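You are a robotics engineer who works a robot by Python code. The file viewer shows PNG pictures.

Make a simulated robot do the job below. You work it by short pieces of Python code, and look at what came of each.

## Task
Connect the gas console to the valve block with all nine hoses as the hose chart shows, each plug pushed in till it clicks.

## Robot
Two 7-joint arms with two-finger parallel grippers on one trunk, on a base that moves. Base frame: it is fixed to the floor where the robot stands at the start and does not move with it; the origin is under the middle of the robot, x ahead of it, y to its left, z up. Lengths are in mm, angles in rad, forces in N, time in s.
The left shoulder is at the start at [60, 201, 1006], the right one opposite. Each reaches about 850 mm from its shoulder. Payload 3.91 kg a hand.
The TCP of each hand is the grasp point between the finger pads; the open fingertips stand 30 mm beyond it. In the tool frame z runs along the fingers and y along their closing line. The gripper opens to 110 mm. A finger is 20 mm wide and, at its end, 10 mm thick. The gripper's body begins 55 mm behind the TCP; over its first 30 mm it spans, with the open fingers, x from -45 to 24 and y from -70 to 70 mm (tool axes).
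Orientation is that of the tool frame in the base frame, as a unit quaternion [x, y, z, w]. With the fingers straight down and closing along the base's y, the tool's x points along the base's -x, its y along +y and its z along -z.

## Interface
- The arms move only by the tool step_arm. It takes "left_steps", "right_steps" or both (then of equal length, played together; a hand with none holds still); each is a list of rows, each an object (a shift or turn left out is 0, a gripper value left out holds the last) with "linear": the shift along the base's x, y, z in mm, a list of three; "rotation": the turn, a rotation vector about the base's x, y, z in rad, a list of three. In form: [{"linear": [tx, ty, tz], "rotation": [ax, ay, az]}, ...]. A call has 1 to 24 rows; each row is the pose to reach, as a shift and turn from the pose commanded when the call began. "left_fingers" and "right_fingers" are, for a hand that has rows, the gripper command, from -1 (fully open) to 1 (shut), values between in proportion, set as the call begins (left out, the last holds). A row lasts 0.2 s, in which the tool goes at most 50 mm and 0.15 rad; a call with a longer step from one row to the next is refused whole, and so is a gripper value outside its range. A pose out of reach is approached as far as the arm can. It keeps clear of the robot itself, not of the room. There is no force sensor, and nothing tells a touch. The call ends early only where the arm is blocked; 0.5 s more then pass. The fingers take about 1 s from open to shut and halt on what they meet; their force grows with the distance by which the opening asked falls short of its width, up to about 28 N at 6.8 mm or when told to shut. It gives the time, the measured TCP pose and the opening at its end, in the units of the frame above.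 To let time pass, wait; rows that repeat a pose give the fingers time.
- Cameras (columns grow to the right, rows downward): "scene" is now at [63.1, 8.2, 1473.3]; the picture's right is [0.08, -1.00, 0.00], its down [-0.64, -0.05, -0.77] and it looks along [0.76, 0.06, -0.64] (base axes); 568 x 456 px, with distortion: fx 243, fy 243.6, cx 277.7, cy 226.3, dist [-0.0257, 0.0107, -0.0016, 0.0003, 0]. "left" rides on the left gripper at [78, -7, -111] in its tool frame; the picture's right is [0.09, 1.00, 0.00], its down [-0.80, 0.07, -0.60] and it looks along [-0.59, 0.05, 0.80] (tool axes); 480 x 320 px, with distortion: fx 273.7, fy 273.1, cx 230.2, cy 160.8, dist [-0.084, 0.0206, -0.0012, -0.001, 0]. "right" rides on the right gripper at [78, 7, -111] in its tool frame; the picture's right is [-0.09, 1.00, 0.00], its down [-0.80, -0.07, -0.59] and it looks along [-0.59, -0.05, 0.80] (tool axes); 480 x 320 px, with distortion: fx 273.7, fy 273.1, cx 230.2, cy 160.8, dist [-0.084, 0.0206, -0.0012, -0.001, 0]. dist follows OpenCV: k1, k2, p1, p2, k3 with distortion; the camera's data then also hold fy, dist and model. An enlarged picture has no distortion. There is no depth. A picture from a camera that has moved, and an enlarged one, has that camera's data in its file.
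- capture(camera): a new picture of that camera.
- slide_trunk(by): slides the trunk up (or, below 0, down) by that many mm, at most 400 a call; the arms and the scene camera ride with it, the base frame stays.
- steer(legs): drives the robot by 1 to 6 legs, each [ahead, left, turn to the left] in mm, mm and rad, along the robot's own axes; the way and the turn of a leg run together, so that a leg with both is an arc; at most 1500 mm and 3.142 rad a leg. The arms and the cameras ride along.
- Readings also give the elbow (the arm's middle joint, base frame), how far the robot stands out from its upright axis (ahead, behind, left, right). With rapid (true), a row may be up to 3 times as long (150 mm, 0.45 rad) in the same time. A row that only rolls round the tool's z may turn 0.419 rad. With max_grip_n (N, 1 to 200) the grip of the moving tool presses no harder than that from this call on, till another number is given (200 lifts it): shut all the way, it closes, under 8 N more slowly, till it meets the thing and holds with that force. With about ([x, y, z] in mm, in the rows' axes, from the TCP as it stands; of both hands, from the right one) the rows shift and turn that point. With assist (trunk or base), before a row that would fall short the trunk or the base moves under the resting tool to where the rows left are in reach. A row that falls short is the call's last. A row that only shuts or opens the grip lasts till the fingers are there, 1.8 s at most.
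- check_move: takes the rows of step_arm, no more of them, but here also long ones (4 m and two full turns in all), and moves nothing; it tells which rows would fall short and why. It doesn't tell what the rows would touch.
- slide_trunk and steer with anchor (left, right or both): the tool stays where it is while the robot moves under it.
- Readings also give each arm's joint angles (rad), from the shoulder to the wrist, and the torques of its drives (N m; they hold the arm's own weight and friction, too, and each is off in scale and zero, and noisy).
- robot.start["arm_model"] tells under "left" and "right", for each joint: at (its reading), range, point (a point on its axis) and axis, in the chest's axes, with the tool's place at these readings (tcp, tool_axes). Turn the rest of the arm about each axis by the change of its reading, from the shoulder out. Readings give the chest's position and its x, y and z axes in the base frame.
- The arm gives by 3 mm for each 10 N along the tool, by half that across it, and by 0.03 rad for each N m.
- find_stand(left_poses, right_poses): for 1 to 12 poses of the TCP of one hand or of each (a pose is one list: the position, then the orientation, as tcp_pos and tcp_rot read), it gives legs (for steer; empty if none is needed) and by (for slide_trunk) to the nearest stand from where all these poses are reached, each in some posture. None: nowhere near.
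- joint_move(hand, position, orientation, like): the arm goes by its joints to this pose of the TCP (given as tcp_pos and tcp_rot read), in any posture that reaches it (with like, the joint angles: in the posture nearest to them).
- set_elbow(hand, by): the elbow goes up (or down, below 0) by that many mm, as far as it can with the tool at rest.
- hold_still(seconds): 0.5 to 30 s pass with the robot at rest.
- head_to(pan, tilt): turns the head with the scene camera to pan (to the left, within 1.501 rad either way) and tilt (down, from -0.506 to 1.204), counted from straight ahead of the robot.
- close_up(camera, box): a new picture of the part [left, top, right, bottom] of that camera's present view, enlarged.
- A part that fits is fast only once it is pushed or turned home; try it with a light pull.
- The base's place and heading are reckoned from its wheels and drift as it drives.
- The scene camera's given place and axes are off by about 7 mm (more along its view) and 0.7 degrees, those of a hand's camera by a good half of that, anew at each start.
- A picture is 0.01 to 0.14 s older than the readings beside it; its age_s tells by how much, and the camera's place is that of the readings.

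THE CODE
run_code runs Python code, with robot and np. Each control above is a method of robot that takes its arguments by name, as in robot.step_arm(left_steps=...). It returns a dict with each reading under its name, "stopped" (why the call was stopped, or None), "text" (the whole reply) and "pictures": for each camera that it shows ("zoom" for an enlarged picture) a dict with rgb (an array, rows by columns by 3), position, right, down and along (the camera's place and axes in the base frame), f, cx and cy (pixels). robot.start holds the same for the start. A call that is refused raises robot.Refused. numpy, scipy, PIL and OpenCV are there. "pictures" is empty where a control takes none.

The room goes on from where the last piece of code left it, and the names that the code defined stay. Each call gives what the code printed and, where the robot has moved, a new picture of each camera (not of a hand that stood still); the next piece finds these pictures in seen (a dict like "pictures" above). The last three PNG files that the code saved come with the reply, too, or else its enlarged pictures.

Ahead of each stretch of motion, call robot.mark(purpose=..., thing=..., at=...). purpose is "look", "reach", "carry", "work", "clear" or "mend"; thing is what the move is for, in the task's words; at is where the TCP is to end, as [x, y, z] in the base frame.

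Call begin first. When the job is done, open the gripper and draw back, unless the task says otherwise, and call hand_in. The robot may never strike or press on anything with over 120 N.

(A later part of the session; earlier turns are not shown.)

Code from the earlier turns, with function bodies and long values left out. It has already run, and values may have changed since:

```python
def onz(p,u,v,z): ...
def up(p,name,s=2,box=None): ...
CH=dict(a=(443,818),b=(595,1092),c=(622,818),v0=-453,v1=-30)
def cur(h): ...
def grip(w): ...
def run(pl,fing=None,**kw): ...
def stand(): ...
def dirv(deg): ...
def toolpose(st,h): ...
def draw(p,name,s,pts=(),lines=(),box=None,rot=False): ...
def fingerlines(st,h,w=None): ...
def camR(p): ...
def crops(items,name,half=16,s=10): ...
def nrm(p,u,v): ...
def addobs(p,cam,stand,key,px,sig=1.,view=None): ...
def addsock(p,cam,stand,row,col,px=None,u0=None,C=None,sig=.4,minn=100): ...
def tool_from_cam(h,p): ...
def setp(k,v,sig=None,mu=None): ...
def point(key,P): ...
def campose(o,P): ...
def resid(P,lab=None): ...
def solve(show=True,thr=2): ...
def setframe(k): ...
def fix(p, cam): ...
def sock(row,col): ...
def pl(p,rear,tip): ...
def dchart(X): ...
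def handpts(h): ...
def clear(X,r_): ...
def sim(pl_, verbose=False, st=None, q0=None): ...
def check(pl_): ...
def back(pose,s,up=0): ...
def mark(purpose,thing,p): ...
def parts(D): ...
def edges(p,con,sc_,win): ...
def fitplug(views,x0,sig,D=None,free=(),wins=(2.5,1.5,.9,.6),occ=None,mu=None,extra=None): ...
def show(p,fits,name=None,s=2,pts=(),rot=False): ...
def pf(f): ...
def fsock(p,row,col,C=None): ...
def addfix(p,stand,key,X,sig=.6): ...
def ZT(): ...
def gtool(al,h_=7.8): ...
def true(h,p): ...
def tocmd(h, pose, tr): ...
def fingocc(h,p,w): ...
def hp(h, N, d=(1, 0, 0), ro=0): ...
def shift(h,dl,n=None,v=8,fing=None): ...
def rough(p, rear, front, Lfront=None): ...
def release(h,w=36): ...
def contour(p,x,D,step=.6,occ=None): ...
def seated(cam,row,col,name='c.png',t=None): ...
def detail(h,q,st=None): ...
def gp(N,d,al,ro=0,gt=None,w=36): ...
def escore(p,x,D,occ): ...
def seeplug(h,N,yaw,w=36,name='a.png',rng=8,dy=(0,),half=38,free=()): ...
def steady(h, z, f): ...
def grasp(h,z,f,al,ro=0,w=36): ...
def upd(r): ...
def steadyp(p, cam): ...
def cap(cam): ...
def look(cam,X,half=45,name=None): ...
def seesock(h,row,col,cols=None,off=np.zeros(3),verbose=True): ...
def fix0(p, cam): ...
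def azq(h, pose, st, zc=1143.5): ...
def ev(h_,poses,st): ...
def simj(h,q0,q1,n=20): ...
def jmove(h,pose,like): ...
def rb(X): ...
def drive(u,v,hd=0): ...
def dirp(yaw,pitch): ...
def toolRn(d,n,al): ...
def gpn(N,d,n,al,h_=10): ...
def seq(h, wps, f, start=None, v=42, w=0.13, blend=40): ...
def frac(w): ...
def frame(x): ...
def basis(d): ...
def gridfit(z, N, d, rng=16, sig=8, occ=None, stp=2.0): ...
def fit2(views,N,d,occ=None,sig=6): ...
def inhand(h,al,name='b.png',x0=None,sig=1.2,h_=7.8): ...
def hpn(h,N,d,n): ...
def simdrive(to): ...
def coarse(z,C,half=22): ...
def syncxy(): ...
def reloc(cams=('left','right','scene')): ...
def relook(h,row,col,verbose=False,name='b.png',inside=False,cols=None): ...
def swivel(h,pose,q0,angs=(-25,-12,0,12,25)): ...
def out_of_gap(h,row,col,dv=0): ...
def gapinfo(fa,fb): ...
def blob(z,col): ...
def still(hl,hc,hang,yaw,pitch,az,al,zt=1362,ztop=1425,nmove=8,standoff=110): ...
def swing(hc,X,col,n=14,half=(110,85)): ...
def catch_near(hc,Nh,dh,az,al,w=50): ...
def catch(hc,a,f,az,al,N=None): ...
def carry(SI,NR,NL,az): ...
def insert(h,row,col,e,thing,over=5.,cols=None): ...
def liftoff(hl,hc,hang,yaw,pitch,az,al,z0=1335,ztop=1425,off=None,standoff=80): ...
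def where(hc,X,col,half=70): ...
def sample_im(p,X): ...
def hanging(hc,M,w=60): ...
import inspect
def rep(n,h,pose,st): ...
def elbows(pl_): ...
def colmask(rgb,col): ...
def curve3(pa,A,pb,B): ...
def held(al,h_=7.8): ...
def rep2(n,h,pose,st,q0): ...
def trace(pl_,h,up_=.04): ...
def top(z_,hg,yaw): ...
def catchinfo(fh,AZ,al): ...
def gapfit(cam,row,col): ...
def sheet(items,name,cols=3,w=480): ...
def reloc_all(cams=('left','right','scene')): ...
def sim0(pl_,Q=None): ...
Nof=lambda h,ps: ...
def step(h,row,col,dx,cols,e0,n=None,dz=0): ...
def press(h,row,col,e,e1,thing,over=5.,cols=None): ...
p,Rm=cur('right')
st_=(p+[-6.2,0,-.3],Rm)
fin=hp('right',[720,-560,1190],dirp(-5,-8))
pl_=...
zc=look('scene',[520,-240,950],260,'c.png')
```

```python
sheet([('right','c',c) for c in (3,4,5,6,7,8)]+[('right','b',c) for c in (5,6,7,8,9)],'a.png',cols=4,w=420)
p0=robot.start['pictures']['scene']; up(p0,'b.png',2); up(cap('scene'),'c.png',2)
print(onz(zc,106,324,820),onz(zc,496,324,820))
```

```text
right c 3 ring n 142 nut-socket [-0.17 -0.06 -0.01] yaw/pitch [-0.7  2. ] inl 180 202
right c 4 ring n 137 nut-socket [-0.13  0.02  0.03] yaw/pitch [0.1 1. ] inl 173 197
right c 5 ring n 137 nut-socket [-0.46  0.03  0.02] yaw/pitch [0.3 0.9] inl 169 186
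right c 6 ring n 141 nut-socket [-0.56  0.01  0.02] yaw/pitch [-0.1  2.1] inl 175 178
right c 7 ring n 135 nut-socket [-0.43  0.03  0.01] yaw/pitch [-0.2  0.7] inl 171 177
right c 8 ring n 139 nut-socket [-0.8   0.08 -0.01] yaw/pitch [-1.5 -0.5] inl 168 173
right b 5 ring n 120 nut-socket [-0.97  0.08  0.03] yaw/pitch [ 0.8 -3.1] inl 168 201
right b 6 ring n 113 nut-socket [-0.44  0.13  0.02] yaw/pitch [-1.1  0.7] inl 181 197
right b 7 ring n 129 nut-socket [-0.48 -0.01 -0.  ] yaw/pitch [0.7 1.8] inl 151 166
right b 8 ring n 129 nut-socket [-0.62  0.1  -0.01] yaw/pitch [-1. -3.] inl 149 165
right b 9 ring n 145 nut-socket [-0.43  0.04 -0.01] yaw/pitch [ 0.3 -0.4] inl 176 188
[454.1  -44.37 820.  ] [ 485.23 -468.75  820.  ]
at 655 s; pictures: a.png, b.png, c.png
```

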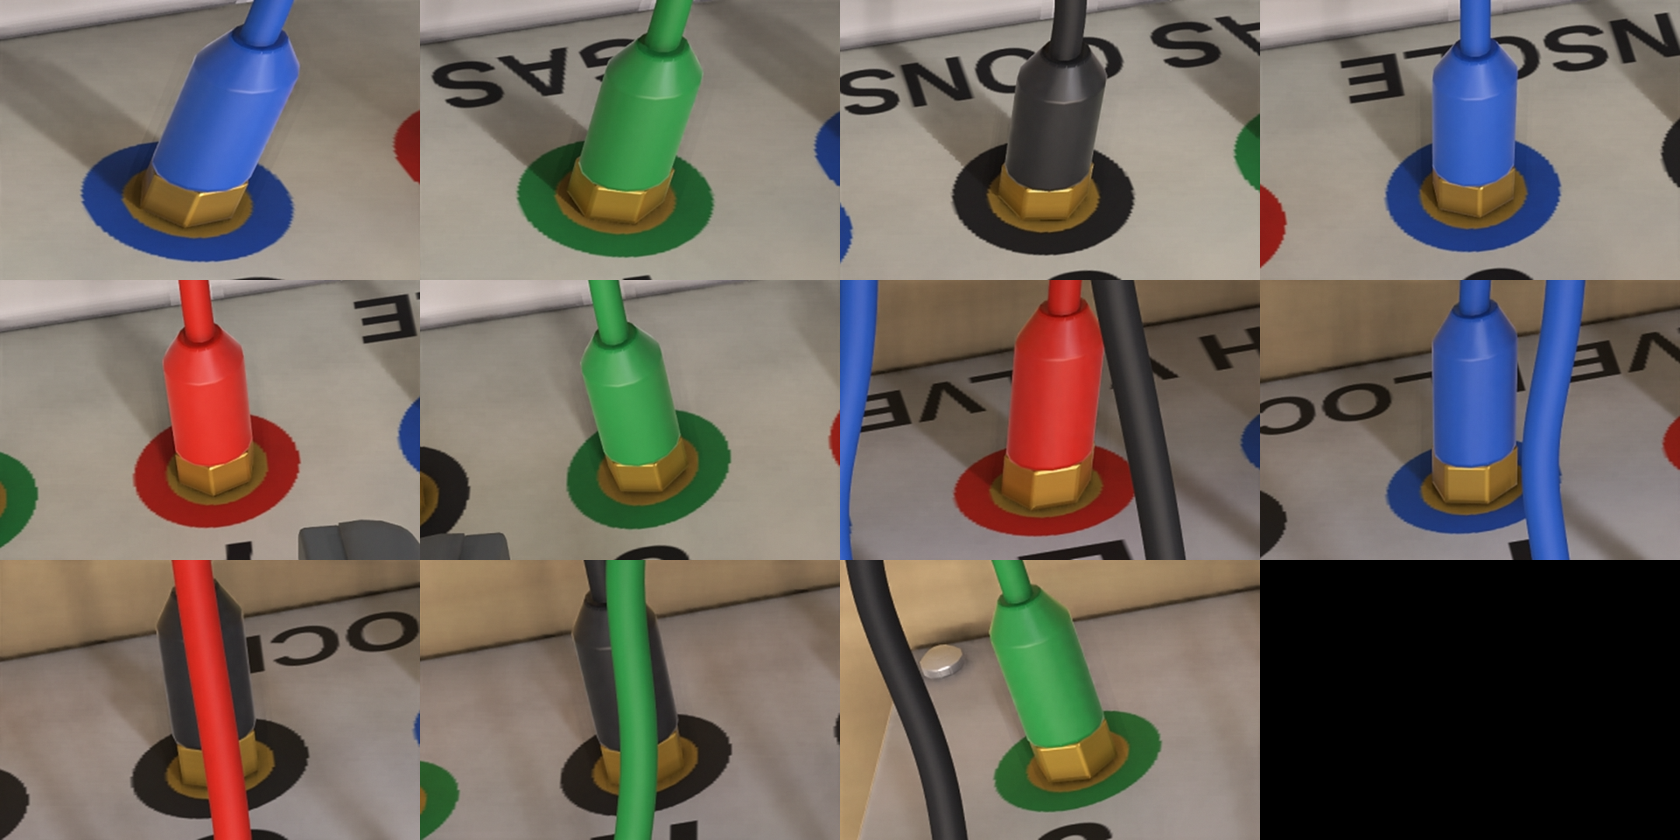

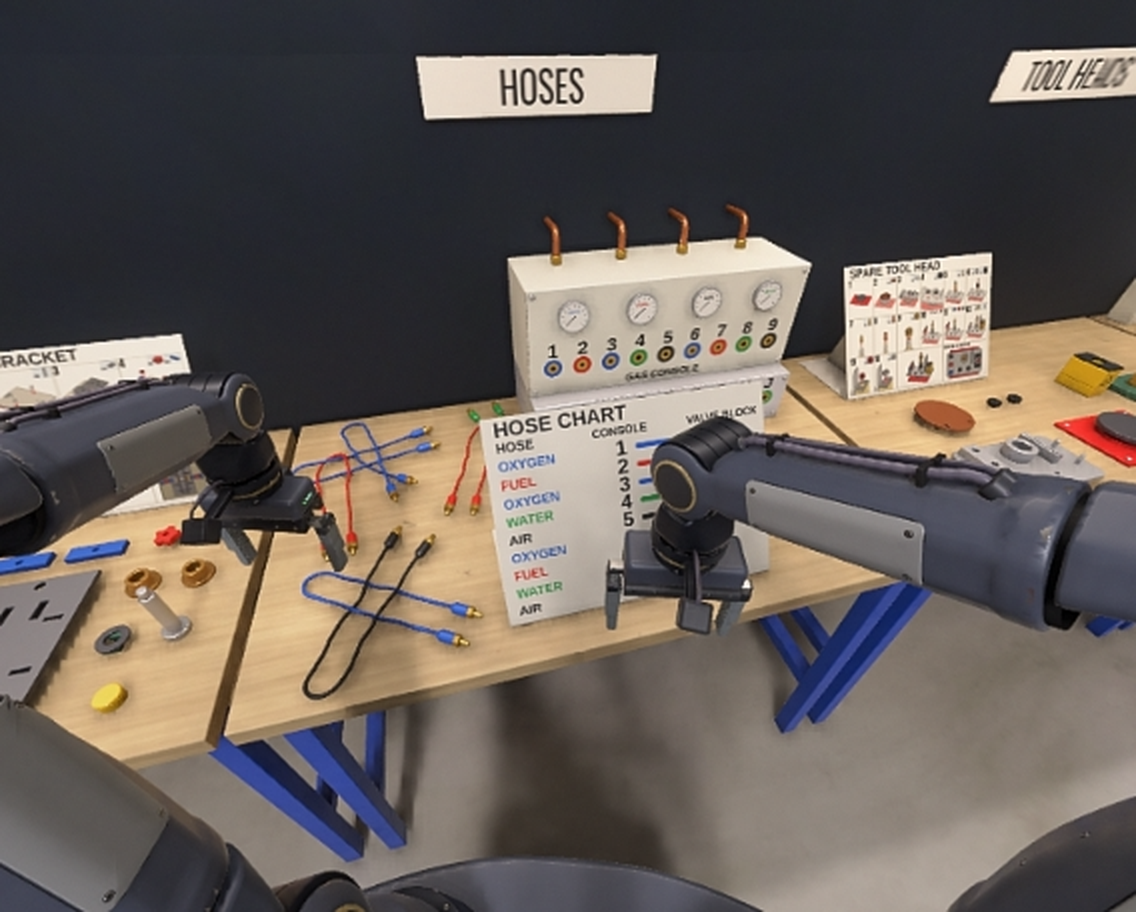

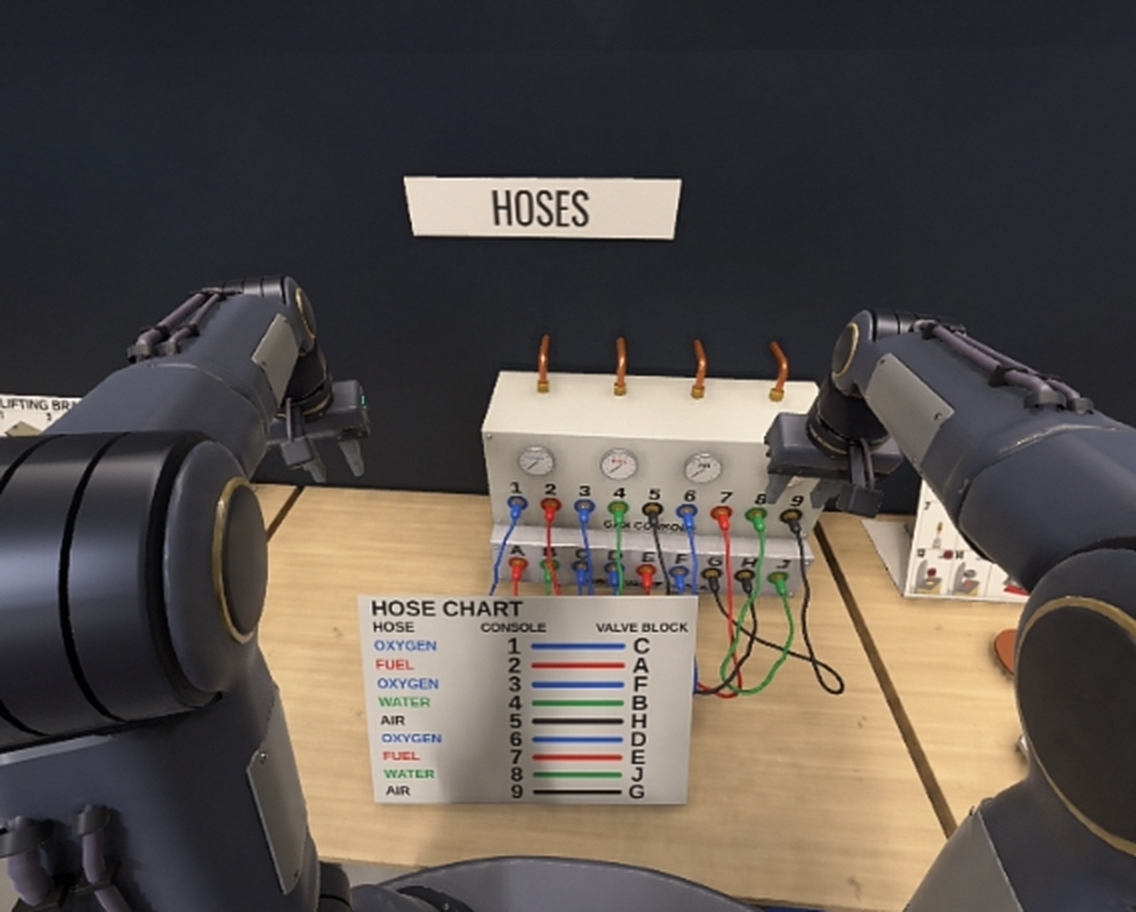

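```python
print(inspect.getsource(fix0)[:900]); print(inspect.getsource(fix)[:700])
up(p0,'a.png',5,box=(225,170,405,325))
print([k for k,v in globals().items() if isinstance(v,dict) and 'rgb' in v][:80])
```

```text
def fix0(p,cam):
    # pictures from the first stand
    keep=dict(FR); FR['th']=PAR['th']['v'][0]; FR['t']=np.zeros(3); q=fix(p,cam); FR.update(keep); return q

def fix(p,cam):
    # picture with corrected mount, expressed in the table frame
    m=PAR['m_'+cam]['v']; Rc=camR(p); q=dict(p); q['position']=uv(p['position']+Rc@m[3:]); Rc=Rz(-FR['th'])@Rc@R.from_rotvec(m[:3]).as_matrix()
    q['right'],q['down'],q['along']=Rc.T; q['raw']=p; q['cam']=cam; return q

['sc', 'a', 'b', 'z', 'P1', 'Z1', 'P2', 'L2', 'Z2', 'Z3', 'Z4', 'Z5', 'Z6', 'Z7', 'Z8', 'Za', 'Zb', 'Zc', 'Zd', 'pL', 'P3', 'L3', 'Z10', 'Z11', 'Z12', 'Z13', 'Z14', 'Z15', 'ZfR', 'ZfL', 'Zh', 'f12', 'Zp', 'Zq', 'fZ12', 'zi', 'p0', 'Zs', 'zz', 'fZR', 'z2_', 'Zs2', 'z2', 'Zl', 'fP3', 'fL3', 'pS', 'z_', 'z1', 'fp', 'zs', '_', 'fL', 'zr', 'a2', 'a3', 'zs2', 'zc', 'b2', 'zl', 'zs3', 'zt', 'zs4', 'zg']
at 655 s; pictures: a.png
```

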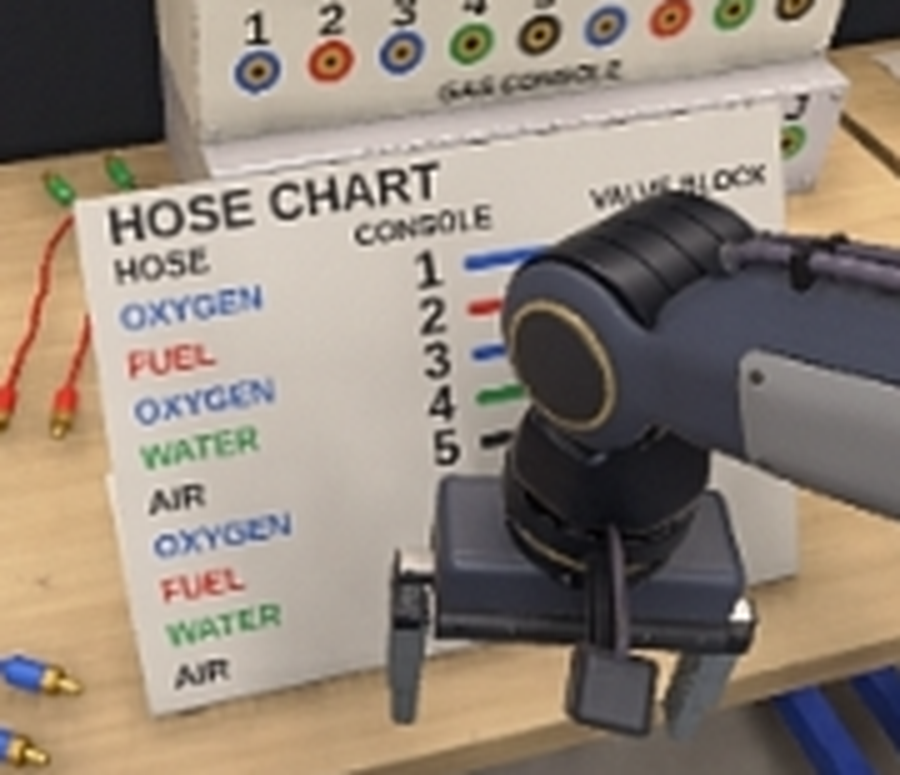

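```python
q0=fix0(p0,'scene'); px=lambda x,y:(225+(x+.5)/5-.5,170+(y+.5)/5-.5)
print('check c1',onz(q0,*px(257,70),994.9),sock('c',1),'c7',onz(q0,*px(670,17),994.9),sock('c',7))
print('start  bottom left',onz(q0,*px(153,716),820),'bottom right',onz(q0,*px(797,573),820))
print('start  top left',onz(q0,*px(74,202),1087),'top right',onz(q0,*px(778,98),1087))
print('now    bottom left',onz(zc,106,324,820),'bottom right',onz(zc,496,324,820))
print('now    top left',onz(zc,87,64,1087),'top right',onz(zc,509,65,1087)); print(CH)
```

```text
check c1 [ 868.83 -196.33  994.9 ] [ 864.24 -196.29  994.93] c7 [ 868.25 -546.84  994.9 ] [ 864.24 -545.59  994.93]
start  bottom left [454.64 -31.39 820.  ] bottom right [ 452.08 -454.03  820.  ]
start  top left [ 601.23  -31.94 1087.  ] top right [ 602.34 -453.89 1087.  ]
now    bottom left [454.1  -44.37 820.  ] bottom right [ 485.23 -468.75  820.  ]
now    top left [ 602.95  -37.05 1087.  ] top right [ 631.54 -456.45 1087.  ]
{'a': (447, 822), 'b': (601, 1087), 'c': (632, 822), 'v0': -453, 'v1': -29}
at 655 s; pictures: none, as the robot has not moved
```

Request:
hand_in()

```text
Handed in.
```

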